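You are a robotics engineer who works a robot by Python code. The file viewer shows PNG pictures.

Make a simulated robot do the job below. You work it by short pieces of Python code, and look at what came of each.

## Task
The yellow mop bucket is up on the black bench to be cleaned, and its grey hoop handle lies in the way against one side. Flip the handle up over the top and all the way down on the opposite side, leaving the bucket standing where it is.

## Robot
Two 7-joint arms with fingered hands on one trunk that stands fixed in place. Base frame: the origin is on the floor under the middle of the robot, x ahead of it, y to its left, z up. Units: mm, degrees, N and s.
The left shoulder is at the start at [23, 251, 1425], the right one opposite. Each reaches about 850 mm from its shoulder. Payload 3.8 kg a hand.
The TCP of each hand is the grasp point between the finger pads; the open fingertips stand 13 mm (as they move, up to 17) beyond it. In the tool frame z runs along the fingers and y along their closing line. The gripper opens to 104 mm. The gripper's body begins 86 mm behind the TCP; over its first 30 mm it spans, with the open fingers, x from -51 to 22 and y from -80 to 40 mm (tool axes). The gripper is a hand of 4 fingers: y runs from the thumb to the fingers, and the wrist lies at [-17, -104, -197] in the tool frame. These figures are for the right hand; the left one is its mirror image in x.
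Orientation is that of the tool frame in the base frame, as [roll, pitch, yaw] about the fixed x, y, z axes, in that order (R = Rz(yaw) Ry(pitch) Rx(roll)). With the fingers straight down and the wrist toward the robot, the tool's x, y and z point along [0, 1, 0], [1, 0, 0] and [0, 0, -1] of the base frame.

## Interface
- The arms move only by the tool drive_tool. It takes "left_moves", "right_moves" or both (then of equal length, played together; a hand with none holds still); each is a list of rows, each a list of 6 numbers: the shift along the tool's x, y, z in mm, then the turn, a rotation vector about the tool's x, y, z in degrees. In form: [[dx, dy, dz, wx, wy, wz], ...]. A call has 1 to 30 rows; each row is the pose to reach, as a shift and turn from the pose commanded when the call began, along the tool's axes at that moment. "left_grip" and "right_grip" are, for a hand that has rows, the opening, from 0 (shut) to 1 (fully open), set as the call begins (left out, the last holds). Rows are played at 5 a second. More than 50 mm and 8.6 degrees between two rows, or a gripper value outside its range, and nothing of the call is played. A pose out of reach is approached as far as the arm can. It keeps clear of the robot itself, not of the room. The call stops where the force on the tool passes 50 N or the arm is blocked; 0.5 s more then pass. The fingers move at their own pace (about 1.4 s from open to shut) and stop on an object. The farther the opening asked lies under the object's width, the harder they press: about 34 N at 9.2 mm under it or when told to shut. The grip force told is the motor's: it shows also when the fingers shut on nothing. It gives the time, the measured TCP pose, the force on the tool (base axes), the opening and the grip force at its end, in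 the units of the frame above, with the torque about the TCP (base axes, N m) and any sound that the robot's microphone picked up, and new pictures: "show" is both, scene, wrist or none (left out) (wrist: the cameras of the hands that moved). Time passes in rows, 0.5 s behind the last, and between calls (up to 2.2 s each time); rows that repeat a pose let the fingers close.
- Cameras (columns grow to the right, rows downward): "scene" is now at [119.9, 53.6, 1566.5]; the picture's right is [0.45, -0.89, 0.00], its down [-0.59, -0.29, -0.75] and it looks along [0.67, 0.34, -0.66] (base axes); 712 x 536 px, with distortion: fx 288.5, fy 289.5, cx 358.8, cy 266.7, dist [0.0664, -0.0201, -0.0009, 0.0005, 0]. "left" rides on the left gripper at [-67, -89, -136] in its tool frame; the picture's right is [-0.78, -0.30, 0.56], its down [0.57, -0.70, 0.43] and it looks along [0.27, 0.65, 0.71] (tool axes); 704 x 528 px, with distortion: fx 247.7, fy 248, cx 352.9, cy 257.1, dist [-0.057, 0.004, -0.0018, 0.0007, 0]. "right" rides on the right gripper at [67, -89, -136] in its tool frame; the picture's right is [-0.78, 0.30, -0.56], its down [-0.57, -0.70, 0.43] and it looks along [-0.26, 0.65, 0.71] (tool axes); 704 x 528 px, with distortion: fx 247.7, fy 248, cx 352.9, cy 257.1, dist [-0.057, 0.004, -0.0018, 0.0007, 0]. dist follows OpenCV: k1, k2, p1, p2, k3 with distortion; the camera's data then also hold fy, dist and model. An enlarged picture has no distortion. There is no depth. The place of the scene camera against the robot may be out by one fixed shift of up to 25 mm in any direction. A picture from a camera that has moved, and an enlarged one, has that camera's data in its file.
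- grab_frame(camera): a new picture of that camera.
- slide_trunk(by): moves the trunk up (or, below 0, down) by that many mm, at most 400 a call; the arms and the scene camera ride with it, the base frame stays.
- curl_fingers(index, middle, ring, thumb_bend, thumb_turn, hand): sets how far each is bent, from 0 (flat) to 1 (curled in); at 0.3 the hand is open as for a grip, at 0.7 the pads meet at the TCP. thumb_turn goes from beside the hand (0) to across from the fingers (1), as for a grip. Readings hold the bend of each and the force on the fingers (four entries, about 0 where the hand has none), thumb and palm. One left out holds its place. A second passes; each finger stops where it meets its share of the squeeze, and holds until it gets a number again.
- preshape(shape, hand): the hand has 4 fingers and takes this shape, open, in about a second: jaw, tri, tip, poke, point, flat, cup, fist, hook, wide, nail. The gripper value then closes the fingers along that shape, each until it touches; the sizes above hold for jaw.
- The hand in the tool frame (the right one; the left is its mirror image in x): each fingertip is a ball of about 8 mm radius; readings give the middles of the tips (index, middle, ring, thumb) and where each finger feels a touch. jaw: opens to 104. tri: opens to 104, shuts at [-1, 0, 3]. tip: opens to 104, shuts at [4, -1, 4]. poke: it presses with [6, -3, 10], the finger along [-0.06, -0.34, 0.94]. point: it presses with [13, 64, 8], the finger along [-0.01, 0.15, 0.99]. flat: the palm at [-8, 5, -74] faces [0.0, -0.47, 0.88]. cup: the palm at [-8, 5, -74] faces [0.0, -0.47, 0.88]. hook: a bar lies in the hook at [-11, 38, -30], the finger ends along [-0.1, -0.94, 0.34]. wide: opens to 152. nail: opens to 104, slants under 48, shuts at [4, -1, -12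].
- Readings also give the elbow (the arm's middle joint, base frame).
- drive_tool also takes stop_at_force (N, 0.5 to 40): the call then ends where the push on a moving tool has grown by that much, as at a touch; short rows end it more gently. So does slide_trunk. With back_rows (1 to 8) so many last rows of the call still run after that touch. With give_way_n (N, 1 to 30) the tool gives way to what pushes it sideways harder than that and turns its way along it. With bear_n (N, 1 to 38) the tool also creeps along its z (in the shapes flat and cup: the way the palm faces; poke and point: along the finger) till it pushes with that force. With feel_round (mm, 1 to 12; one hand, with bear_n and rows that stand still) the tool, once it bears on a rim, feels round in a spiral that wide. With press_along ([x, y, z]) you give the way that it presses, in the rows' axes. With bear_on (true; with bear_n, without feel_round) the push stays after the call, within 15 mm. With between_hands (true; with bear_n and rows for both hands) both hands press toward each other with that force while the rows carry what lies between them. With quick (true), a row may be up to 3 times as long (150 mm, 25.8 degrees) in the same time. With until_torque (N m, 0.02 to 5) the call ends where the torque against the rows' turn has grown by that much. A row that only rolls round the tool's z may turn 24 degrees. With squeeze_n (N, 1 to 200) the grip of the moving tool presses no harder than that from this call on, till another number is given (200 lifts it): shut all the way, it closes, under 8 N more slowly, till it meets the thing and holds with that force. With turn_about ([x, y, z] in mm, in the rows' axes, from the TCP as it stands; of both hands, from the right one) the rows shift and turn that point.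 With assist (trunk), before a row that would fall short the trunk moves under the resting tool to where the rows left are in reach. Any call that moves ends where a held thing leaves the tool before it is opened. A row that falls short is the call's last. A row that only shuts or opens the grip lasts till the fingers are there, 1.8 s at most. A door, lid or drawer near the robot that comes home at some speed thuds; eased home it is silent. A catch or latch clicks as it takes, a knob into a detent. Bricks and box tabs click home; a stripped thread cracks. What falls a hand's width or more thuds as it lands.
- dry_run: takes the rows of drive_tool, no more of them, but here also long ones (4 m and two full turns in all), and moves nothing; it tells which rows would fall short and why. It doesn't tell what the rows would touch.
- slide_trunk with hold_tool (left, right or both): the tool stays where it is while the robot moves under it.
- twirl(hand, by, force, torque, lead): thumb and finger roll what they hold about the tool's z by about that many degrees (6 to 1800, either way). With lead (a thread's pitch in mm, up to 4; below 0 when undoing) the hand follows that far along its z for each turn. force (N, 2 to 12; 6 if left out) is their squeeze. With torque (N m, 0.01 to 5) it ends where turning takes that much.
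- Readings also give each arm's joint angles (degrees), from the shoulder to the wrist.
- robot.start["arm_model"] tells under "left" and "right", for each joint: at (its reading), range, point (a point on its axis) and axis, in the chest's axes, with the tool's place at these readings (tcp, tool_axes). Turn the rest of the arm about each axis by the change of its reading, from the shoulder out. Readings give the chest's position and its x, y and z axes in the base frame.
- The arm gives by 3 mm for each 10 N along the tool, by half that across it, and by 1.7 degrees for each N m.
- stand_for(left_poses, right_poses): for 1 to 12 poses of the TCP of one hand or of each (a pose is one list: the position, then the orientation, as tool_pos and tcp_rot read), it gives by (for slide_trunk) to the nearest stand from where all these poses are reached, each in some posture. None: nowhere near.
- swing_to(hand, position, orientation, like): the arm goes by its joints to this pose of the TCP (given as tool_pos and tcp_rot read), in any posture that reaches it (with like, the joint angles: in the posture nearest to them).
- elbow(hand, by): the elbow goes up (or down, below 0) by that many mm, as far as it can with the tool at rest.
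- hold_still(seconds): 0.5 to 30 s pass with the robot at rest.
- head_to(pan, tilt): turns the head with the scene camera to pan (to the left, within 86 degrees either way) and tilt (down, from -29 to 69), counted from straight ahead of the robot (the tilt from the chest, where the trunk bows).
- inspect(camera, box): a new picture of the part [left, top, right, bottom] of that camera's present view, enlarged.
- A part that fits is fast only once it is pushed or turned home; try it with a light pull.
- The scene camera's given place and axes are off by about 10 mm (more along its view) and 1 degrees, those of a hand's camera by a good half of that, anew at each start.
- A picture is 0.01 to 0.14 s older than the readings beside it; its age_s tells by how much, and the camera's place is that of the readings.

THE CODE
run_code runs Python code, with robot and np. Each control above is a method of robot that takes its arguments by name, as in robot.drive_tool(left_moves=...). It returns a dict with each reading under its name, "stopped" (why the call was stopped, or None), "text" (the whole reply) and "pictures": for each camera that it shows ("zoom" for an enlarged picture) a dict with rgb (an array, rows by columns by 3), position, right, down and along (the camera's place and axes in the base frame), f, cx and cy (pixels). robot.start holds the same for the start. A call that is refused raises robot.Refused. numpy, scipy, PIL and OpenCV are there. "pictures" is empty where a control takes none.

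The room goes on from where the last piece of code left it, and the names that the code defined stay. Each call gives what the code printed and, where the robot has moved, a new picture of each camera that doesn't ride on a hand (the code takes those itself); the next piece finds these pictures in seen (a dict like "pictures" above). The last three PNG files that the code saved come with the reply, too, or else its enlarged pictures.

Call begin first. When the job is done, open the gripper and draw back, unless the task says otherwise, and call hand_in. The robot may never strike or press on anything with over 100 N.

Request:
begin()

```text
The code runs in /workdir/runs/start0.
time: 0.0
left_tool_pos: [378.6, 471.8, 1489.0]
left_tcp_rot: [-179.8, 0.2, 90.2]
left_contact_force: [0.2, 0.2, -0.4]
left_wrist_torque: [0.02, 0.03, -0.01]
left_width: 103.6
left_grip_force: 0.0
left_shape: jaw
left_bend: [0.3, 0.3, 0.3, 0.3, 0.98]
left_finger forces: [0.0, 0.0, 0.0, 0.0, 0.1, 0.0]
left_fingertips: [[-12.3, 58.9, 2.4], [11.5, 59.7, 3.8], [34.7, 60.3, -0.2], [0.3, -60.3, 1.4]]
left_joint angles: [15.5, 108.1, 19.1, 103.5, 105.4, -82.4, 19.0]
left_elbow: [23.7, 553.2, 1537.5]
right_tool_pos: [363.6, 26.8, 1484.5]
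right_tcp_rot: [-179.8, 0.1, 89.9]
right_contact_force: [-0.2, -0.3, 1.0]
right_wrist_torque: [0.0, 0.0, 0.0]
right_width: 103.6
right_grip_force: 0.1
right_shape: jaw
right_bend: [0.3, 0.3, 0.3, 0.3, 0.98]
right_finger forces: [0.1, 0.1, 0.0, 0.0, 0.1, 0.0]
right_fingertips: [[11.4, 59.2, 3.6], [-11.2, 60.3, 3.6], [-34.6, 59.9, -0.1], [0.2, -59.9, 1.0]]
right_joint angles: [121.8, 9.9, -72.5, 103.0, -92.0, 107.2, -88.1]
right_elbow: [295.0, -278.0, 1600.1]
trunk travel left (down, up): [-575.0, 181.0]
chest position: [5.9, 2.1, 1425.3]
chest axes: [[0.9999, 0.0004, -0.0105], [-0.0004, 1.0, -0.0015], [0.0105, 0.0015, 0.9999]]
head pan, tilt: [26.5, 40.9]
at 0 s; pictures: scene
```

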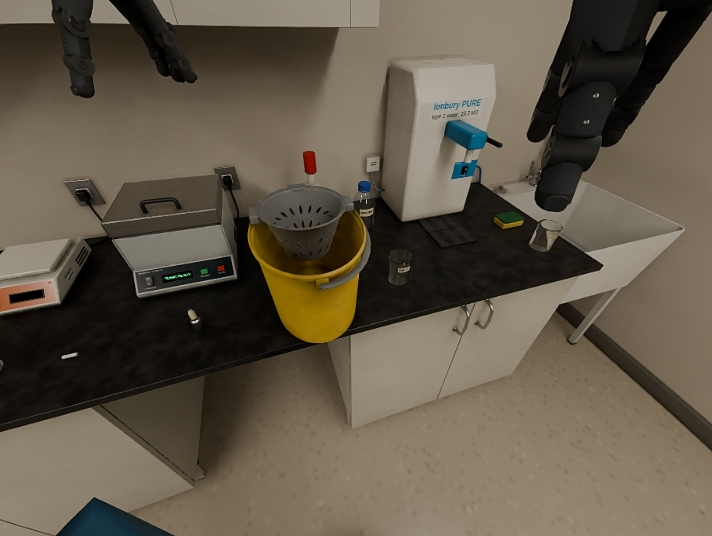

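```python
print(robot.start.keys())
print(robot.start['arm_model'])
p=robot.start['pictures']['scene']
print({k:v for k,v in p.items() if k!='rgb'})
r=robot.inspect(camera='scene', box=[225,140,405,360])
print(r['text'])
print({k:v for k,v in r['pictures']['zoom'].items() if k!='rgb'}, r['pictures']['zoom']['rgb'].shape)
```

```text
dict_keys(['stopped', 'text', 'time', 'left_tool_pos', 'left_tcp_rot', 'left_contact_force', 'left_wrist_torque', 'left_width', 'left_grip_force', 'left_shape', 'left_bend', 'left_finger forces', 'left_fingertips', 'left_joint angles', 'left_elbow', 'right_tool_pos', 'right_tcp_rot', 'right_contact_force', 'right_wrist_torque', 'right_width', 'right_grip_force', 'right_shape', 'right_bend', 'right_finger forces', 'right_fingertips', 'right_joint angles', 'right_elbow', 'trunk travel left (down, up)', 'chest position', 'chest axes', 'head pan, tilt', 'pictures', 'arm_model'])
{'left': {'at': [15.53, 108.06, 19.07, 103.54, 105.4, -82.44, 18.96], 'range': [[-66.0, 170.0], [-23.0, 147.0], [-147.0, 147.0], [2.0, 144.0], [-164.0, 164.0], [-115.0, 115.0], [-172.0, 172.0]], 'point': [[17.1, 179.4, 1.1], [17.1, 248.4, 1.2], [9.0, 340.4, 30.2], [14.6, 551.8, 114.3], [96.3, 547.8, 171.4], [262.8, 482.6, 266.1], [296.4, 482.8, 222.6]], 'axis': [[0.0, -1.0, -0.0015], [0.9629, -0.0004, 0.2697], [0.0836, -0.9502, -0.3001], [0.5569, 0.2943, -0.7767], [-0.823, 0.3218, -0.4682], [-0.256, -0.9458, -0.2], [-0.611, -0.0021, 0.7916]], 'slides': [False, False, False, False, False, False, False], 'tcp': [369.5, 466.3, 70.8], 'tool_axes': [[-0.0014, 1.0, 0.0016], [0.9999, 0.0013, 0.0116], [0.0116, 0.0016, -0.9999]]}, 'right': {'at': [121.79, 9.93, -72.47, 102.99, -91.96, 107.24, -88.06], 'range': [[-66.0, 170.0], [-23.0, 147.0], [-147.0, 147.0], [2.0, 144.0], [-164.0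, 164.0], [-115.0, 115.0], [-172.0, 172.0]], 'point': [[17.1, -183.8, 0.5], [17.1, -252.9, 0.4], [98.0, -269.6, 50.8], [286.1, -280.9, 178.4], [290.4, -188.8, 216.4], [248.4, 4.1, 260.6], [282.0, 4.3, 217.1]], 'axis': [[0.0, -1.0, -0.0015], [0.5286, 0.0013, -0.8489], [0.8362, -0.1732, 0.5204], [-0.5481, -0.2979, 0.7816], [-0.2072, 0.9537, 0.2182], [-0.7911, -0.0321, -0.6108], [0.6111, 0.0031, -0.7916]], 'slides': [False, False, False, False, False, False, False], 'tcp': [355.1, 21.7, 65.3], 'tool_axes': [[-0.0005, 1.0, 0.0036], [0.9999, 0.0004, 0.0116], [0.0116, 0.0036, -0.9999]]}}
{'position': array([ 119.9,   53.6, 1566.5]), 'right': array([ 4.465e-01, -8.948e-01,  5.000e-04]), 'down': array([-0.5877, -0.2936, -0.7539]), 'along': array([ 0.6748,  0.3363, -0.6569]), 'f': 288.5, 'cx': 358.8, 'cy': 266.7, 'fy': 289.5, 'dist': array([ 0.0664, -0.0201, -0.0009,  0.0005,  0.    ]), 'model': 'radial', 'age_s': 0.04}
2.48 times; it has an f, cx and cy of its own
{'position': array([ 119.9,   53.6, 1566.5]), 'right': array([ 4.465e-01, -8.948e-01,  5.000e-04]), 'down': array([-0.5877, -0.2936, -0.7539]), 'along': array([ 0.6748,  0.3363, -0.6569]), 'f': 716.7, 'cx': 462.7, 'cy': 309.3, 'age_s': 0.04} (539, 712, 3)
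at 0 s; pictures: 002_zoom.png
```

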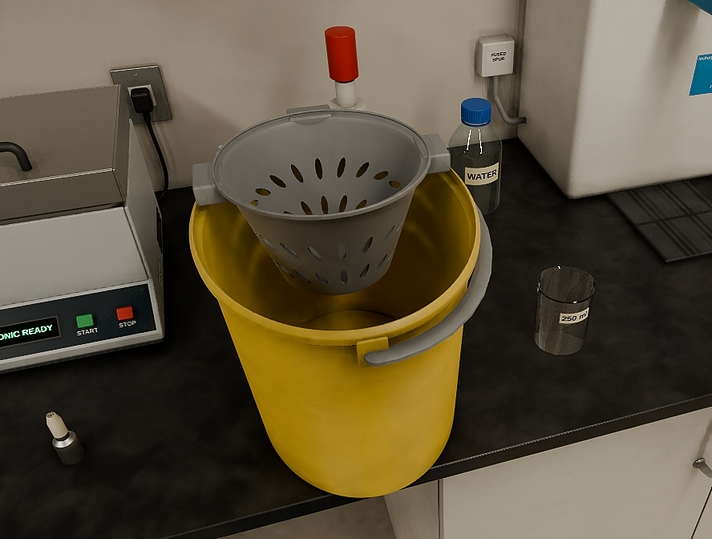

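```python
from PIL import Image
import cv2
from scipy.spatial.transform import Rotation as Rot
P={}
def save(p,name,scale=1):
    im=Image.fromarray(p['rgb'])
    if scale!=1: im=im.resize((int(im.width*scale),int(im.height*scale)),Image.LANCZOS)
    im.save(name+'.png'); P[name]=p
P['z0']=r['pictures']['zoom']
P['s0']=robot.start['pictures']['scene']
for c in ['left','right']:
    r=robot.grab_frame(camera=c)
    print(r['text'])
    p=r['pictures'][c]; save(p,c+'0'); print({k:v for k,v in p.items() if k!='rgb'})
r=robot.inspect(camera='scene', box=[290,200,400,310]); save(r['pictures']['zoom'],'z1')
```

```text
taken
{'position': array([ 291.8,  403.3, 1625.6]), 'right': array([-0.2942, -0.7763, -0.5574]), 'down': array([-0.7033,  0.5709, -0.4238]), 'along': array([ 0.6472,  0.2674, -0.7139]), 'f': 247.7, 'cx': 352.9, 'cy': 257.1, 'fy': 248.0, 'dist': array([-0.057 ,  0.004 , -0.0018,  0.0007,  0.    ]), 'model': 'radial', 'age_s': 0.027}
taken
{'position': array([ 276.1,   93. , 1620.6]), 'right': array([ 0.2966, -0.7764,  0.5561]), 'down': array([-0.7009, -0.5725, -0.4254]), 'along': array([ 0.6487, -0.2636, -0.714 ]), 'f': 247.7, 'cx': 352.9, 'cy': 257.1, 'fy': 248.0, 'dist': array([-0.057 ,  0.004 , -0.0018,  0.0007,  0.    ]), 'model': 'radial', 'age_s': 0.026}
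at 0 s; pictures: left0.png, right0.png, z1.png
```

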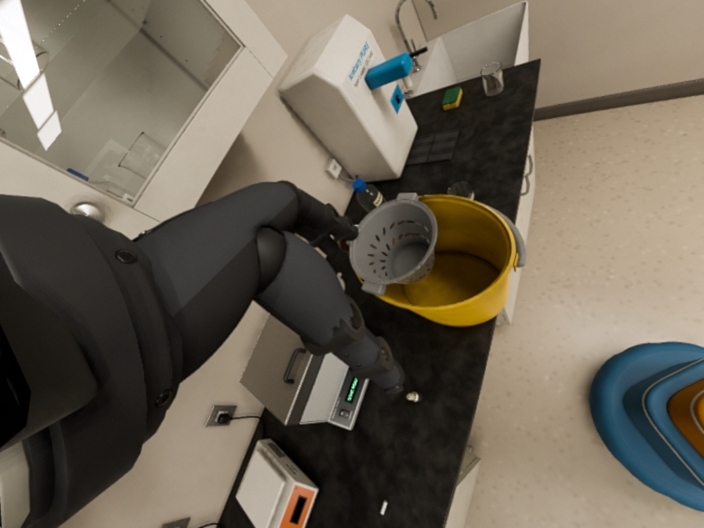

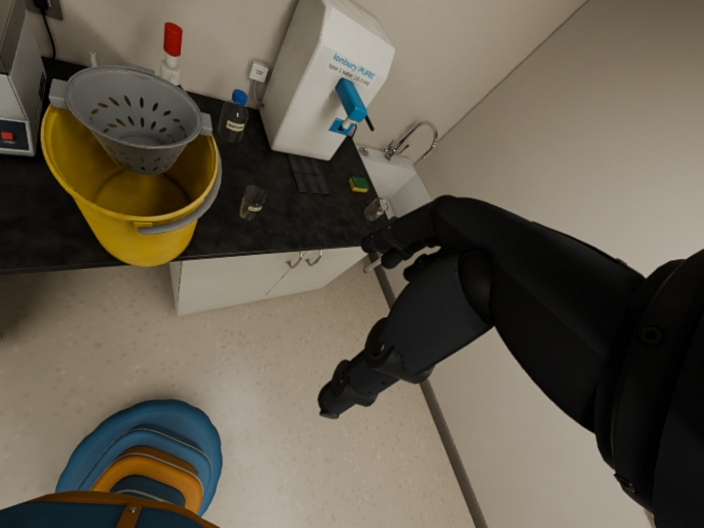

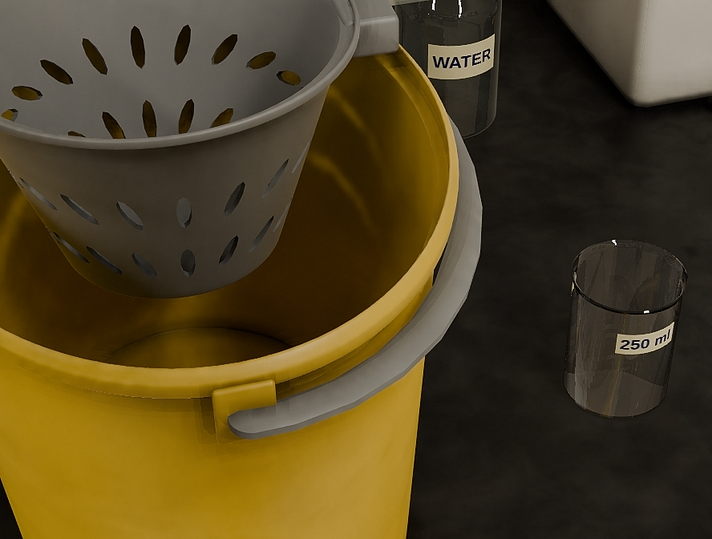

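```python
def ray(p,u,v):
    fy=p.get('fy',p['f'])
    if 'dist' in p and p['dist'] is not None:
        K=np.array([[p['f'],0,p['cx']],[0,fy,p['cy']],[0,0,1.]])
        x,y=cv2.undistortPoints(np.array([[[u,v]]],float),K,np.array(p['dist'],float))[0,0]
    else:
        x=(u-p['cx'])/p['f']; y=(v-p['cy'])/fy
    d=x*np.array(p['right'])+y*np.array(p['down'])+np.array(p['along'])
    return np.array(p['position'],float), d/np.linalg.norm(d)
def proj(p,X):
    X=np.atleast_2d(np.array(X,float))-p['position']
    c=np.stack([X@p['right'],X@p['down'],X@p['along']],1)
    fy=p.get('fy',p['f'])
    K=np.array([[p['f'],0,p['cx']],[0,fy,p['cy']],[0,0,1.]])
    d=np.array(p.get('dist',np.zeros(5)),float)
    return cv2.projectPoints(c,np.zeros(3),np.zeros(3),K,d)[0][:,0]
def tri(obs):
    A=np.zeros((3,3));b=np.zeros(3);R=[]
    for n,u,v in obs:
        o,d=ray(P[n],u,v);M=np.eye(3)-np.outer(d,d);A+=M;b+=M@o;R.append((o,M))
    X=np.linalg.solve(A,b)
    return X.round(1),[round(float(np.linalg.norm(M@(X-o))),1) for o,M in R]
def onz(n,u,v,z):
    o,d=ray(P[n],u,v);return (o+d*(z-o[2])/d[2]).round(1)
r=robot.inspect(camera='left', box=[335,170,545,345]); save(r['pictures']['zoom'],'zl0')
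r=robot.inspect(camera='right', box=[25,50,245,280]); save(r['pictures']['zoom'],'zr0')
```

```text
at 0 s; pictures: zl0.png, zr0.png
```

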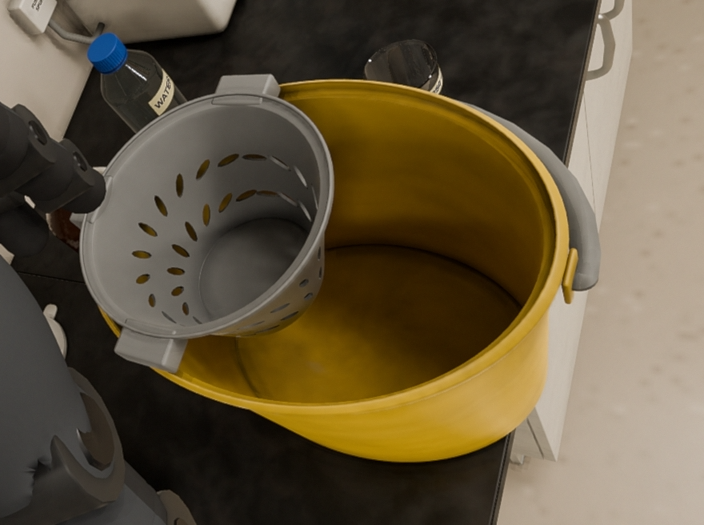

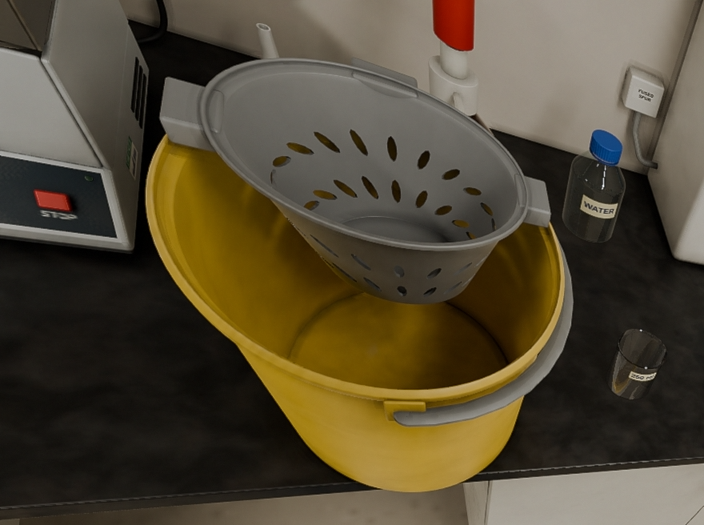

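```python
print('pivot',tri([('z0',371,358),('zl0',584,283),('zr0',399,416)]))
print('cap',tri([('z0',476,105),('zl0',103,48),('zr0',606,141)]))
print('lug top left',tri([('z0',358,342),('zl0',568,287),('zr0',385,402)]))
print('lug top right',tri([('z0',387,338),('zl0',574,249),('zr0',425,403)]))
print('wringer tab L',tri([('z0',193,186),('zr0',161,118),('zl0',164,365)]))
print('wringer tab R',tri([('z0',451,155),('zr0',550,212),('zl0',272,75)]))
print('red top',tri([('s0',309,153),('right0',173,26)]))
from scipy.optimize import least_squares
rim={'z0':[(190,235),(198,268),(225,300),(260,321),(300,334),(340,336),(400,325),(440,299),(466,265),(479,230),(470,195)],
'zl0':[(300,85),(360,83),(420,93),(480,117),(530,155),(558,205),(565,250),(545,305),(500,353),(440,388),(380,405),(310,409),(250,404),(190,386)],
'zr0':[(150,190),(160,245),(190,295),(240,338),(300,372),(360,391),(420,395),(480,385),(530,355),(558,310),(562,260)]}
def res(x):
    o=[]
    for n,l in rim.items():
        for u,v in l:
            q=onz(n,u,v,x[2]);o.append(np.hypot(q[0]-x[0],q[1]-x[1])-x[3])
    return o
def onz(n,u,v,z):
    o,d=ray(P[n],u,v);return (o+d*(z-o[2])/d[2])
s=least_squares(res,[550,380,1150,150]);print(s.x,np.round(s.fun,1))
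```

```text
pivot (array([ 462.8,  298.8, 1153.6]), [8.4, 6.7, 4.9])
cap (array([1031. ,  477. , 1096.7]), [8.0, 7.0, 6.9])
lug top left (array([ 461.4,  308.8, 1166.9]), [8.4, 5.7, 6.0])
lug top right (array([ 479. ,  291.7, 1164.8]), [9.1, 6.6, 5.9])
wringer tab L (array([ 543.2,  541. , 1203.2]), [10.9, 8.2, 6.9])
wringer tab R (array([ 719.7,  359. , 1196. ]), [6.6, 5.0, 4.2])
red top (array([ 887.5,  606.5, 1226.7]), [6.3, 6.3])
[ 578.05493714  399.53910315 1171.63528926  136.14145489] [ 18.2   7.2   2.7   4.1   7.8   8.    5.3  -6.  -16.8 -15.2  -4.8  17.3
   3.   -5.2  -6.3  -2.    1.5   3.9   1.6  -4.1 -10.1 -14.7 -16.1  -8.6
   7.3  -3.4  -9.1  -6.8  -1.8   6.   11.6  12.3   9.6   1.2  -3.9   6.1]
at 0 s; pictures: none, as the robot has not moved
```

```python
print('cab corner',tri([('s0',379,26),('left0',287,57)]))
print('bench corner',tri([('s0',603,266),('left0',541,60)]))
print('sponge',tri([('s0',508,217),('left0',452,96),('right0',357,182)]))
print('dropper',tri([('s0',191,311),('left0',410,397)]))
print('white',tri([('s0',69,356),('left0',384,508)]))
print('stop btn',tri([('z0',124,313),('zr0',52,201)]))
print('beaker',tri([('z0',566,281),('zr0',642,346),('zl0',402,66)]))
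for z in [900,910,920]:
    print(z,[onz('s0',u,v,z).round() for u,v in [(0,425),(200,372),(400,319),(603,266)]])
    print(z,[onz('left0',u,v,z).round() for u,v in [(452,500),(490,345),(541,60)]])
r=robot.head_to(pan=35,tilt=15); save(r['pictures']['scene'],'s1'); print(r['text'])
r=robot.head_to(pan=35,tilt=36); save(r['pictures']['scene'],'s2')
```

```text
cab corner (array([ 926.4,  404.9, 1529.1]), [1.6, 1.6])
bench corner (array([1184.6, -350.3,  902.2]), [5.5, 5.5])
sponge (array([1276.9,  -26.4,  960.8]), [6.2, 10.3, 4.2])
dropper (array([380. , 650. , 989.3]), [12.6, 12.6])
white (array([187.6, 852.6, 923.2]), [17.6, 17.6])
stop btn (array([540.7, 729. , 965.2]), [10.8, 10.8])
beaker (array([ 797.8,  240.8, 1015.3]), [8.1, 4.7, 5.8])
900 [array([ 19., 841., 900.]), array([282., 567., 900.]), array([652., 185., 900.]), array([1178., -347.,  900.])]
900 [array([177., 681., 900.]), array([429., 425., 900.]), array([1196., -359.,  900.])]
910 [array([ 20., 830., 910.]), array([280., 560., 910.]), array([644., 183., 910.]), array([1162., -341.,  910.])]
910 [array([178., 678., 910.]), array([427., 424., 910.]), array([1183., -349.,  910.])]
920 [array([ 22., 818., 920.]), array([277., 552., 920.]), array([636., 181., 920.]), array([1147., -335.,  920.])]
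920 [array([180., 674., 920.]), array([425., 424., 920.]), array([1171., -338.,  920.])]
time: 1.3
left_tool_pos: [379.1, 471.4, 1489.4]
left_tcp_rot: [-179.8, 0.2, 90.2]
left_contact_force: [-1.3, 0.0, -0.3]
left_wrist_torque: [0.0, 0.0, -0.01]
left_width: 103.6
left_grip_force: 0.0
left_shape: jaw
left_bend: [0.3, 0.3, 0.3, 0.3, 0.98]
left_finger forces: [0.1, 0.1, 0.0, 0.1, 0.0, 0.1]
left_fingertips: [[-12.3, 58.9, 2.4], [11.5, 59.7, 3.8], [34.7, 60.3, -0.2], [0.3, -60.3, 1.4]]
left_joint angles: [15.3, 108.3, 19.2, 103.4, 105.6, -82.3, 18.9]
left_elbow: [20.2, 556.1, 1537.9]
right_tool_pos: [363.8, 26.4, 1484.4]
right_tcp_rot: [-179.8, 0.1, 89.9]
right_contact_force: [-0.7, -1.0, 0.3]
right_wrist_torque: [0.0, 0.0, 0.01]
right_width: 103.6
right_grip_force: 0.1
right_shape: jaw
right_bend: [0.3, 0.3, 0.3, 0.3, 0.98]
right_finger forces: [0.1, 0.1, 0.1, 0.0, 0.0, 0.0]
right_fingertips: [[11.4, 59.2, 3.6], [-11.2, 60.3, 3.6], [-34.6, 59.9, -0.1], [0.2, -59.9, 1.0]]
right_joint angles: [121.8, 9.9, -72.5, 102.9, -91.9, 107.3, -88.1]
right_elbow: [295.7, -278.5, 1599.7]
trunk travel left (down, up): [-575.0, 181.0]
chest position: [5.9, 2.1, 1425.3]
chest axes: [[0.9999, 0.0, -0.0105], [0.0, 1.0, -0.0015], [0.0105, 0.0015, 0.9999]]
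head pan, tilt: [35.0, 14.9]
at 3 s; pictures: scene, s1.png, s2.png
```

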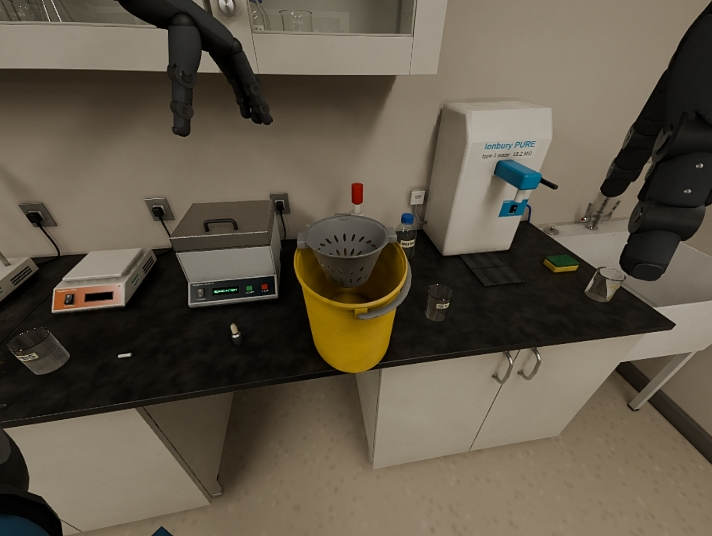

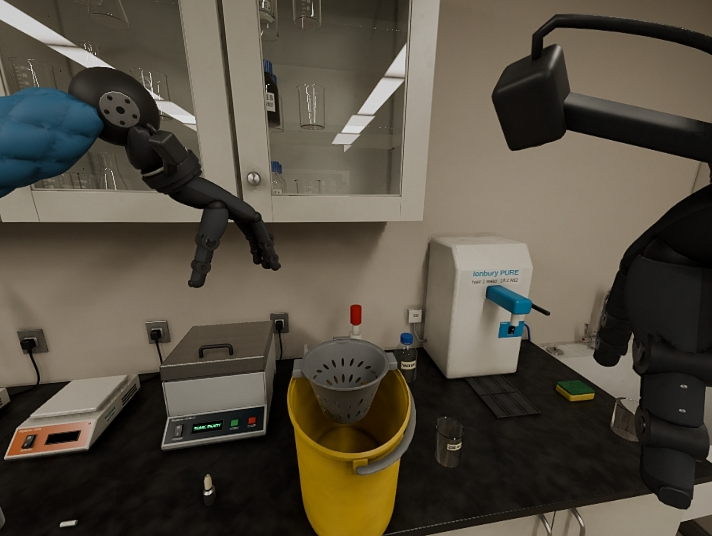

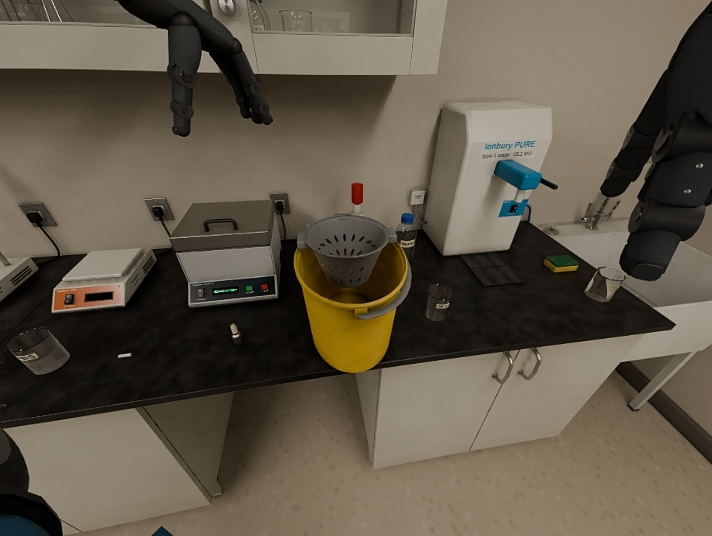

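```python
S=dict(r)
def upd(r):
    for k,v in r.items():
        if k not in('pictures','text'): S[k]=v
    return r
def Rm(rpy): return Rot.from_euler('xyz',rpy,degrees=True).as_matrix()
def rpy(R): return Rot.from_matrix(R).as_euler('xyz',degrees=True)
def pose(h): return np.array(S[h+'_tool_pos'],float),Rm(S[h+'_tcp_rot'])
def rv(axis,deg): 
    a=np.array(axis,float);return Rot.from_rotvec(a/np.linalg.norm(a)*np.radians(deg)).as_matrix()
def rel(h,poses):
    p0,R0=pose(h)
    return [list(map(float,np.r_[R0.T@(np.array(p)-p0),np.degrees(Rot.from_matrix(R0.T@R).as_rotvec())])) for p,R in poses]
def interp(p0,R0,p1,R1,mm=30,deg=6):
    w=Rot.from_matrix(R0.T@R1).as_rotvec()
    n=int(max(1,np.ceil(np.linalg.norm(np.array(p1)-p0)/mm),np.ceil(np.degrees(np.linalg.norm(w))/deg)))
    return [(p0+(np.array(p1)-p0)*i/n,R0@Rot.from_rotvec(w*i/n).as_matrix()) for i in range(1,n+1)]
def brief(r,h):
    print('t',r['time'],'stopped',r['stopped'],'pos',r[h+'_tool_pos'],'rot',r[h+'_tcp_rot'],'F',r[h+'_contact_force'],'w',r[h+'_width'],'ff',r[h+'_finger forces'],'q',r[h+'_joint angles'])
    known=set(robot.start.keys())
    ex=[l for l in r['text'].split('\n') if l.split(':')[0] not in known]
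    if ex: print('  ',ex)
def play(h,poses,**kw):
    r=upd(robot.drive_tool(**{h+'_moves':rel(h,poses)},**kw)); brief(r,h); return r
def goto(h,p,R=None,mm=30,deg=6,**kw):
    p0,R0=pose(h)
    if R is None:R=R0
    ps=interp(p0,R0,p,R,mm,deg)
    while ps:
        r=play(h,ps[:30],**kw); ps=ps[30:]
        if r['stopped']: break
    return r
def dry(h,poses):
    r=robot.dry_run(**{h+'_moves':rel(h,poses)}); print(r['text']); return r
AM=robot.start['arm_model']
def fk(h,q,full=False):
    m=AM[h];R=np.eye(3);t=np.zeros(3);pts=[]
    for i in range(7):
        Ri=rv(m['axis'][i],q[i]-m['at'][i]);pt=np.array(m['point'][i])
        pts.append(R@pt+t)
        t=t+R@(pt-Ri@pt);R=R@Ri
    C=np.array(S['chest axes']).T;c=np.array(S['chest position'])
    p=c+C@(R@np.array(m['tcp'])+t);Rt=C@R@np.array(m['tool_axes']).T
    if full: return p,Rt,[c+C@x for x in pts]
    return p,Rt
for h in['left','right']:
    print(fk(h,S[h+'_joint angles']),pose(h))
p0,R0=pose('right')
Rv=rv([0,0,1],70)@R0
dry('right',interp(p0,R0,[560,120,1380],Rv))
```

```text
(array([ 376.20420583,  468.18636063, 1491.77387116]), array([[-6.68798921e-04,  9.99922962e-01, -4.98479024e-04],
       [ 1.00000252e+00,  6.02695441e-04, -1.13760300e-03],
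       [-1.12131912e-03, -5.01227365e-04, -9.99924048e-01]])) (array([ 379. ,  471.4, 1489.4]), array([[-0.00349063,  0.99998786, -0.00347845],
       [ 0.99998782,  0.00347845, -0.00350279],
       [-0.00349065, -0.00349063, -0.99998782]]))
(array([ 361.6244939 ,   23.74250165, 1486.7641227 ]), array([[ 4.41534168e-04,  9.99922340e-01, -2.44137091e-04],
       [ 1.00000734e+00, -4.83787283e-04,  7.65017799e-04],
       [ 7.70194488e-04, -2.45957893e-04, -9.99929698e-01]])) (array([ 363.8,   26.4, 1484.4]), array([[ 0.00174533,  0.99999237, -0.00349369],
       [ 0.99999695, -0.00175141, -0.00173922],
       [-0.00174533, -0.00349065, -0.99999238]]))
right hand would fall short: row 11, 12 (row 11: joint 7 at its end (1 is at the shoulder); short by 22.0 mm and 7.0 degrees; another posture of the arm reaches the last pose; with assist the robot looks for a place from which the rows are in reach)
right fingertips at the last pose, as now bent (base frame): [[569.0, 179.0, 1379.0], [591.0, 172.0, 1378.0], [613.0, 163.0, 1382.0], [539.0, 63.0, 1381.0]]
at 3 s; pictures: scene
```

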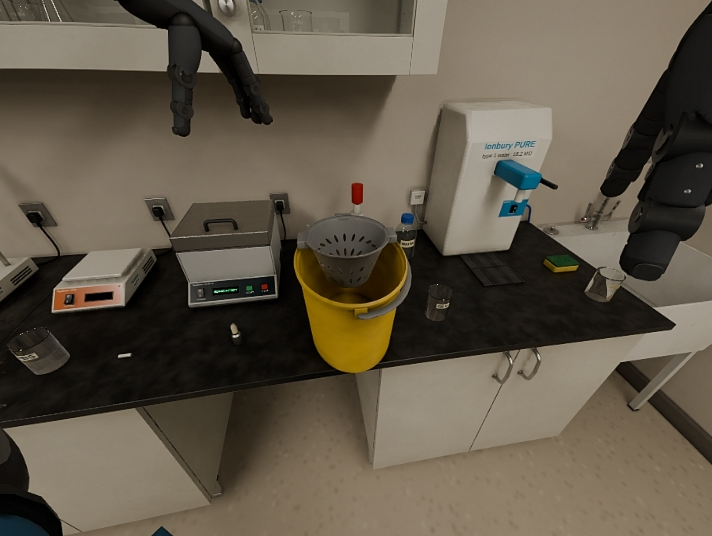

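```python
Rv=rv([0,0,1],50)@R0
dry('right',interp(p0,R0,[560,130,1360],Rv))
r=goto('right',[560,130,1360],Rv,show='wrist')
save(r['pictures']['right'],'r1',1.5)
```

```text
every row is in reach
right fingertips at the last pose, as now bent (base frame): [[589.0, 182.0, 1359.0], [607.0, 168.0, 1358.0], [625.0, 152.0, 1362.0], [521.0, 83.0, 1361.0]]
t 4.8 stopped None pos [562.1, 130.6, 1361.8] rot [-179.8, -0.1, 140.1] F [0.3, 0.0, 0.0] w 103.9 ff [0.1, 0.0, 0.0, 0.0, 0.0, 0.1] q [103.2, -3.7, -83.8, 54.9, -89.0, 65.1, -169.3]
   ["right joints allow a turn about the tool's z of: [70.0, 0.0]"]
at 5 s; pictures: scene, r1.png
```

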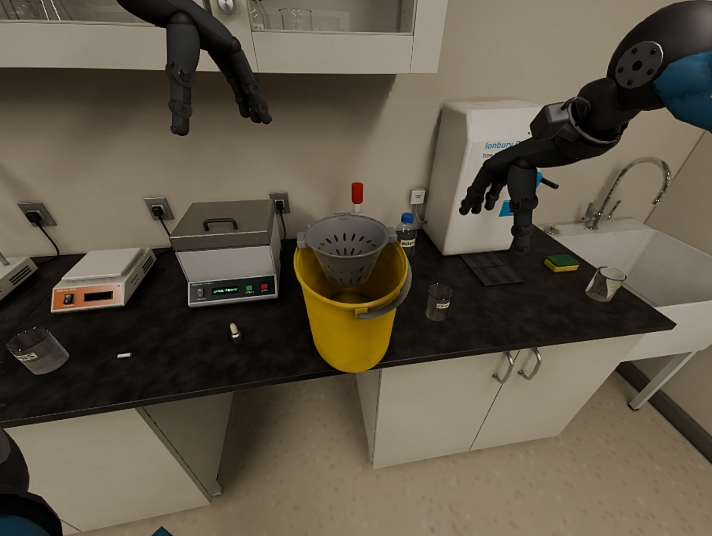

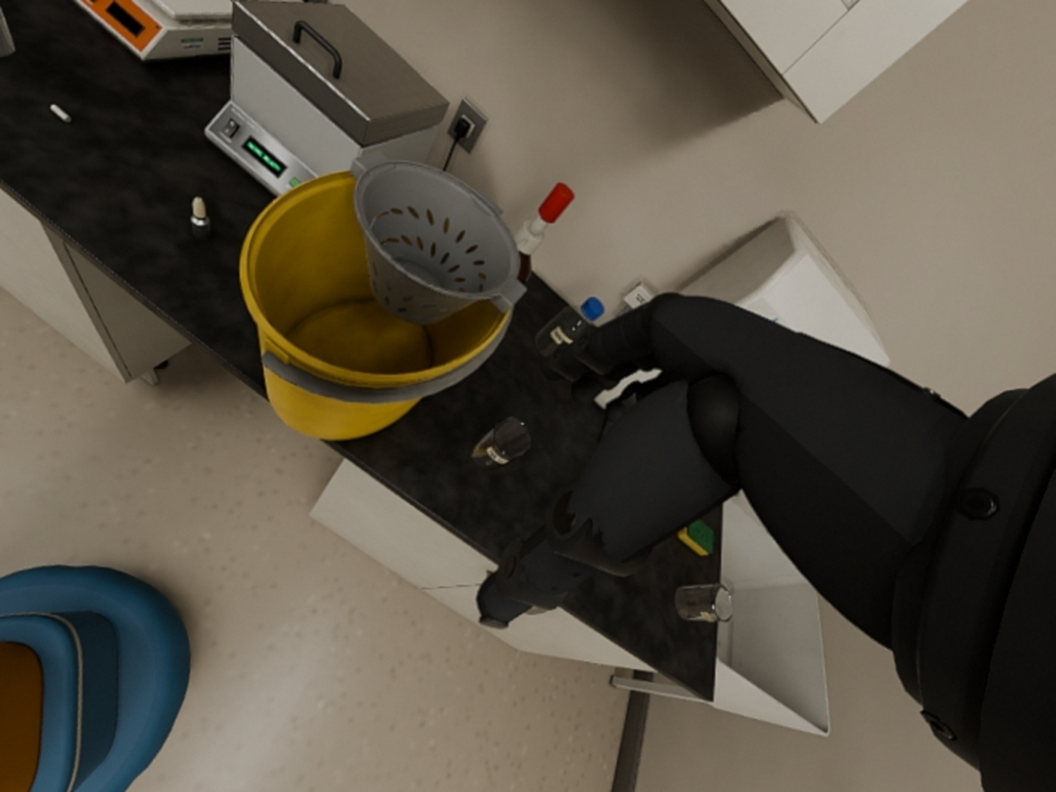

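```python
r=robot.inspect(camera='right', box=[150,90,370,305]); save(r['pictures']['zoom'],'zr1')
def ik(h,p,R,q0,wq=0.02):
    rg=np.array(AM[h]['range']);q0=np.clip(q0,rg[:,0]+1.1,rg[:,1]-1.1)
    def f(q):
        pp,RR=fk(h,q)
        return np.r_[pp-p,200*Rot.from_matrix(R.T@RR).as_rotvec(),wq*(q-q0)]
    s=least_squares(f,q0,bounds=(rg[:,0]+1,rg[:,1]-1),max_nfev=60)
    return s.x,np.linalg.norm(s.fun[:6])
def iks(h,p,R,n=12):
    rg=np.array(AM[h]['range']);out=[]
    rng=np.random.default_rng(0)
    for i in range(n):
        q,e=ik(h,np.array(p,float),R,rng.uniform(rg[:,0],rg[:,1])*0.7)
        if e<2: out.append((np.minimum(q-rg[:,0],rg[:,1]-q).min().round(),q.round(),fk(h,q,True)[2][3].round()))
    return sorted(out,key=lambda x:-x[0])
import time;t=time.time()
for o in iks('right',*pose('right')):print(o)
print(time.time()-t)
```

```text
(np.float64(15.0), array([ 92.,  -8., -61.,  53.,  68., -77.,   8.]), array([ 339., -180., 1447.]))
(np.float64(3.0), array([ 80., -20., -28.,  53.,  34., -92.,  -4.]), array([ 322., -126., 1395.]))
(np.float64(2.0), array([  98.,   -5.,  -74.,   53.,  -99.,   70., -170.]), array([ 338., -191., 1474.]))
(np.float64(2.0), array([ 103.,   -4.,  -85.,   53.,  -88.,   65., -170.]), array([ 335., -195., 1498.]))
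(np.float64(1.0), array([ 130.,  -17., -146.,   53.,   -5.,   41.,  163.]), array([ 272., -138., 1600.]))
(np.float64(1.0), array([ 79., -22., -24.,  53.,  29., -93.,  -6.]), array([ 318., -118., 1391.]))
(np.float64(1.0), array([ 127.,  -13., -136.,   53.,  -23.,   42.,  171.]), array([ 285., -156., 1591.]))
(np.float64(1.0), array([ 79., -22., -24.,  53.,  29., -93.,  -6.]), array([ 318., -118., 1391.]))
(np.float64(1.0), array([ 127.,  -13., -136.,   53.,  -23.,   42.,  171.]), array([ 285., -156., 1591.]))
1.109898567199707
at 5 s; pictures: zr1.png
```

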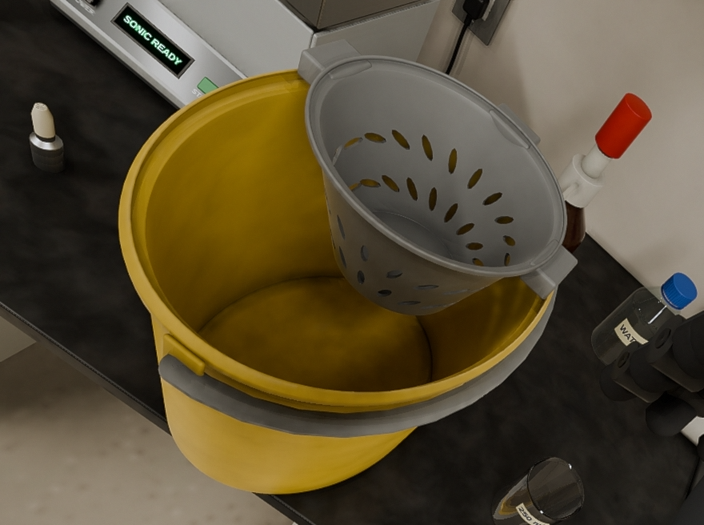

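```python
Rd=np.array([[0,1,0],[1,0,0],[0,0,-1.]])
def ori(yaw,pitch,roll=0): return rv([0,0,1],yaw)@rv([0,-1,0],pitch)@Rd@rv([0,0,1],roll)
r=goto('right',[450,-20,1360],ori(25,10))
for o in iks('right',[400,90,1170],ori(35,35)):print(o)
```

```text
t 7.4 stopped None pos [447.4, -21.8, 1358.6] rot [169.7, 0.2, 114.7] F [0.4, -1.1, 0.5] w 103.9 ff [0.1, 0.0, 0.0, 0.0, 0.1, 0.0] q [110.5, 31.3, -89.7, 121.0, -114.3, 72.3, -108.0]
   ["right joints allow a turn about the tool's z of: [330.0, -40.0]"]
(np.float64(20.0), array([ 11.,   2., -49., 124., -11., -59.,  18.]), array([  99., -241., 1109.]))
(np.float64(20.0), array([ 26.,  13., -62., 124., -13., -64.,  40.]), array([ 173., -296., 1141.]))
(np.float64(20.0), array([ 48.,  20., -82., 124., -12., -69.,  66.]), array([ 257., -331., 1215.]))
(np.float64(1.0), array([-10., -22., -32., 124.,  -4., -55., -22.]), array([  -6., -115., 1131.]))
(np.float64(1.0), array([-10., -22., -32., 124.,  -4., -55., -22.]), array([  -6., -115., 1131.]))
(np.float64(1.0), array([-10., -22., -32., 124.,  -4., -55., -22.]), array([  -6., -115., 1131.]))
at 7 s; pictures: scene
```

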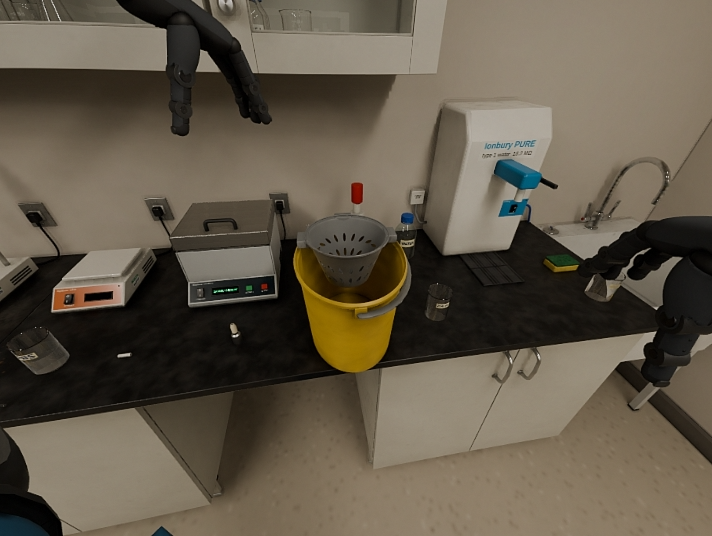

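```python
r=upd(robot.swing_to(hand='right',position=[450,-80,1280],orientation=list(rpy(ori(25,35))),like=[26,13,-62,124,-13,-64,40]));brief(r,'right')
r=goto('right',[420,80,1160],ori(35,35),show='wrist')
save(r['pictures']['right'],'r2',1.5)
```

```text
t 12.5 stopped None pos [450.5, -79.6, 1280.1] rot [145.1, -0.2, 115.0] F [0.2, -0.5, -0.6] w 103.9 ff [0.1, 0.0, 0.0, 0.0, 0.0, 0.0] q [64.0, 48.2, -72.9, 140.6, 10.7, -69.1, 70.0]
t 14.5 stopped None pos [418.9, 78.6, 1158.3] rot [145.1, 0.2, 124.9] F [0.1, 0.0, 0.2] w 103.9 ff [0.0, 0.0, 0.0, 0.0, 0.0, 0.0] q [53.3, 22.6, -86.9, 121.9, -11.6, -65.6, 72.1]
   ["right joints allow a turn about the tool's z of: [80.0, -340.0]"]
at 15 s; pictures: scene, r2.png
```

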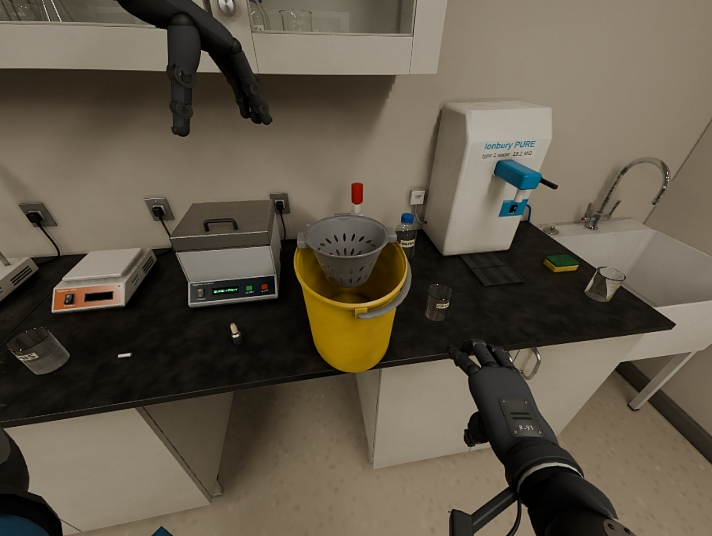

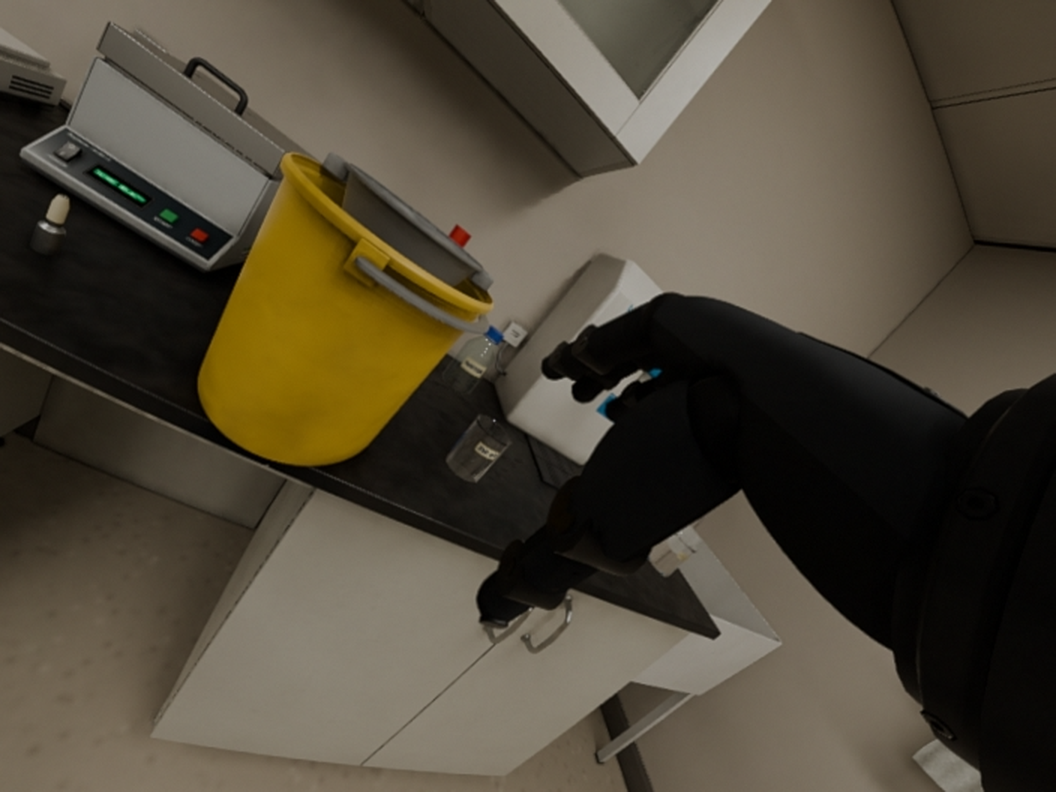

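```python
def upright(p,target,half,name,size=(900,700),up=(0,0,1)):
    o=np.array(p['position']);al=np.array(target,float)-o;D=np.linalg.norm(al);al/=D
    ri=np.cross(al,up);ri/=np.linalg.norm(ri);dn=np.cross(al,ri)
    f=size[0]/2*D/half
    u,v=np.meshgrid(np.arange(size[0]),np.arange(size[1]))
    X=o+((u-size[0]/2)[...,None]/f*ri+(v-size[1]/2)[...,None]/f*dn+al)*100
    m=proj(p,X.reshape(-1,3)).reshape(size[1],size[0],2).astype(np.float32)
    im=cv2.remap(np.ascontiguousarray(p['rgb']),m[...,0],m[...,1],cv2.INTER_CUBIC)
    im=(255*(im/255.)**0.7).astype(np.uint8)
    q=dict(rgb=im,position=o,right=ri,down=dn,along=al,f=f,cx=size[0]/2,cy=size[1]/2)
    save(q,name);return q
def look(cam,target,half,name,size=(900,700),up=(0,0,1)):
    p=robot.grab_frame(camera=cam)['pictures'][cam]
    o=np.array(p['position']);al=np.array(target,float)-o;al/=np.linalg.norm(al)
    ri=np.cross(al,up);ri/=np.linalg.norm(ri);dn=np.cross(al,ri)
    c=proj(p,[np.array(target)+half*(i*ri+j*dn*size[1]/size[0]) for i,j in[(-.85,-.85),(-.85,.85),(.85,-.85),(.85,.85),(1,0),(-1,0),(0,1),(0,-1)]])
    H,W=p['rgb'].shape[:2]
    box=[int(max(0,c[:,0].min())),int(max(0,c[:,1].min())),int(min(W,c[:,0].max())),int(min(H,c[:,1].max()))]
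    z=robot.inspect(camera=cam,box=box)['pictures']['zoom']
    return upright(z,target,half,name,size,up)
look('right',[560,370,1090],230,'u2',(900,850))
r=goto('right',[670,70,1210],ori(72,30),show='wrist')
save(r['pictures']['right'],'r3',1.0)
look('right',[578,390,1140],210,'u3')
```

```text
t 17.1 stopped None pos [669.4, 71.4, 1210.2] rot [149.5, -0.1, 161.6] F [0.4, -0.4, 0.4] w 103.9 ff [0.1, 0.0, 0.0, 0.0, 0.1, 0.1] q [88.1, -5.6, -133.2, 20.0, 24.2, 48.3, 88.6]
   ['right hand out of reach, approached as far as the arm can: row 9 (row 9: the arm is stretched; short by 4.0 mm and 1.0 degrees)', "right joints allow a turn about the tool's z of: [130.0, 0.0]"]
at 17 s; pictures: scene, u2.png, r3.png, u3.png
```

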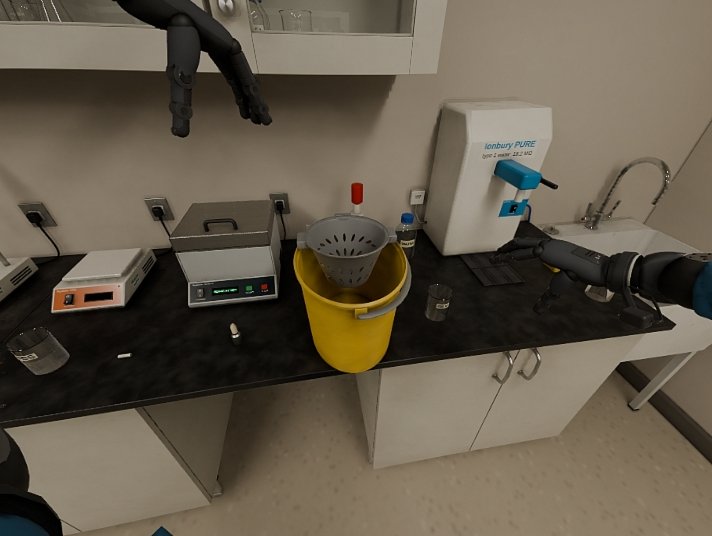

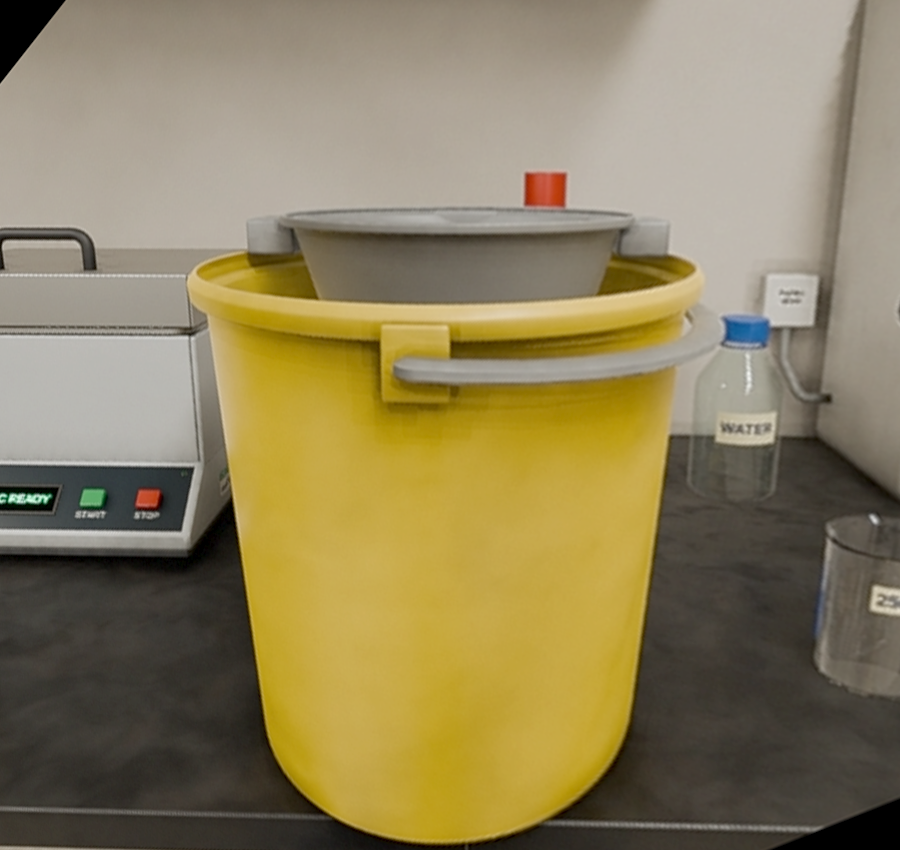

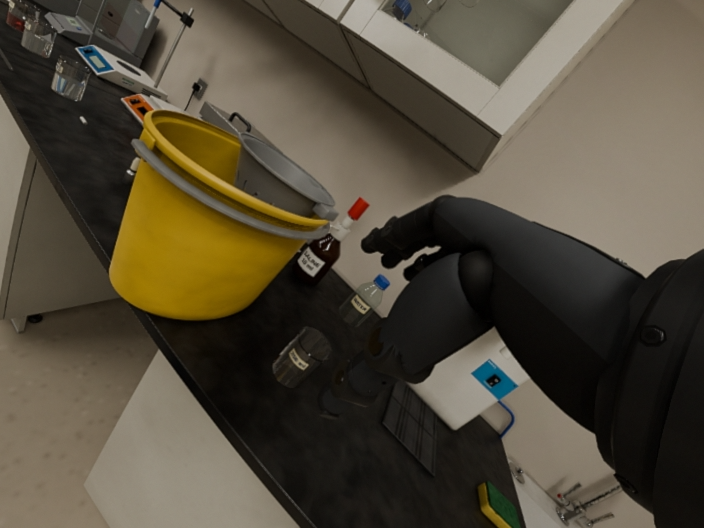

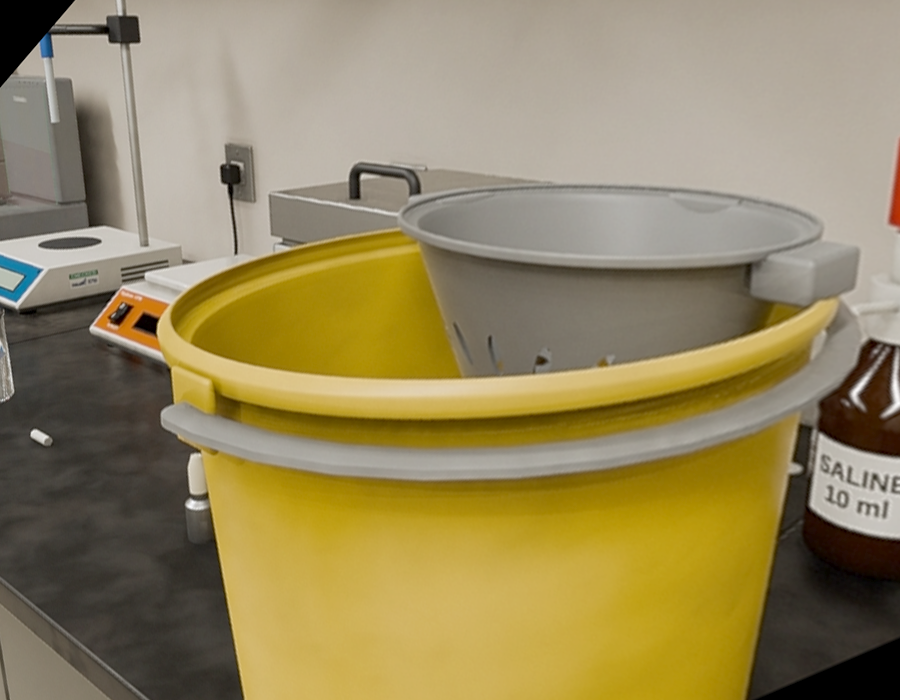

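```python
print('lugTL',tri([('u2',382,325),('u3',172,367),('zr1',165,333),('zr0',385,402)]))
print('lugTR',tri([('u2',449,325),('u3',212,377),('zr1',204,360),('zr0',425,403)]))
print('end',tri([('u2',396,369),('u3',165,415),('zr1',164,364),('zr0',394,416)]))
print('tab',tri([('u3',815,265),('zr1',555,283),('zr0',550,212)]))
print('red',tri([('u2',545,173),('zr1',638,102),('right0',173,26)]))
print('cap',tri([('u2',745,317),('zr1',682,285),('zr0',606,141)]))
rimp={'zr0':[(150,190),(160,245),(190,295),(240,338),(300,372),(360,391),(420,395),(480,385),(530,355),(558,310),(562,260)],
'zr1':[(290,74),(230,87),(175,120),(137,170),(125,225),(135,280),(165,325),(215,363),(280,390),(350,400),(420,393),(480,366),(525,328)],
'u2':[(197,282),(230,300),(300,314),(380,320),(480,322),(560,317),(640,305),(695,285)],
'u3':[(165,325),(185,352),(250,380),(350,394),(450,397),(550,393),(650,378),(750,352),(820,318),(250,268),(330,243)]}
hp={'zr0':[(420,419),(460,414),(500,400),(535,374),(557,340),(568,305)],
'zr1':[(185,381),(230,403),(280,419),(340,425),(400,420),(450,403),(495,374),(530,340)],
'u2':[(420,370),(480,372),(550,370),(620,364),(680,352),(712,332)],
'u3':[(195,426),(260,448),(340,461),(430,465),(520,461),(610,452),(700,431),(780,403),(835,362)]}
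def curve_res(pts,X):
    o=[]
    for n,l in pts.items():
        for u,v in l:
            oo,d=ray(P[n],u,v);W=X-oo
            o.append(np.linalg.norm(W-np.outer(W@d,d),axis=1).min())
    return np.array(o)
tt=np.radians(np.arange(0,360,0.2))
def rimc(x): return np.c_[x[0]+x[3]*np.cos(tt),x[1]+x[3]*np.sin(tt),x[2]+0*tt]
s=least_squares(lambda x:curve_res(rimp,rimc(x)),[578,400,1170,140],diff_step=None,x_scale=1);print(s.x,s.fun.round(1));RIM=s.x
ph=np.radians(np.arange(0,180.1,0.2))
def hoop(x,ph=ph):
    cx,cy,cz,yaw,Ra,Rb,th=x
    a=np.array([np.cos(np.radians(yaw)),np.sin(np.radians(yaw)),0]);s_=np.array([a[1],-a[0],0]);th=np.radians(th)
    return np.array([cx,cy,cz])-Ra*np.outer(np.cos(ph),a)+Rb*np.outer(np.sin(ph),np.cos(th)*s_+np.sin(th)*np.array([0,0,1]))
s=least_squares(lambda x:curve_res(hp,hoop([RIM[0],RIM[1],x[0],44,x[1],x[2],x[3]])),[1150,155,155,0]);print(s.x,s.fun.round(1))
```

```text
lugTL (array([ 467. ,  308.9, 1160.1]), [0.6, 2.7, 2.0, 4.6])
lugTR (array([ 484.6,  291.4, 1160.9]), [0.7, 4.0, 2.7, 5.8])
end (array([ 466.2,  300.3, 1144.6]), [0.8, 1.5, 0.9, 2.9])
tab (array([ 733.5,  363.5, 1184.7]), [1.7, 3.0, 3.2])
red (array([ 914.1,  621.2, 1210.5]), [3.0, 3.9, 1.5])
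cap (array([1058.3,  485. , 1075.4]), [2.3, 2.9, 1.6])
[ 585.54125594  400.70832279 1163.01380779  138.78711611] [ 1.2  5.2  4.   0.4  5.4  9.1  8.7  5.4  3.2  9.   1.9  9.5  0.2  7.6
  7.6  2.1  4.3  6.9  5.8  2.2  3.5  9.1 11.9  0.5  5.5  0.7  1.8  2.5
  3.   2.2  0.3  3.9  2.3  0.3  0.5  0.9  2.1  2.6  3.4  0.6 18.3  4.3
  1. ]
[1143.35476945  154.5399419   143.54954333    1.20497644] [ 5.3  4.4  1.7  3.5  7.9  3.9  0.7  1.2  2.8  5.7  7.4  8.3  5.1  7.2
  2.   0.1  1.   2.1  2.6  0.4  2.4  0.9  0.2  0.1  0.1  1.2  2.1  7.1
 19.5]
at 17 s; pictures: none, as the robot has not moved
```

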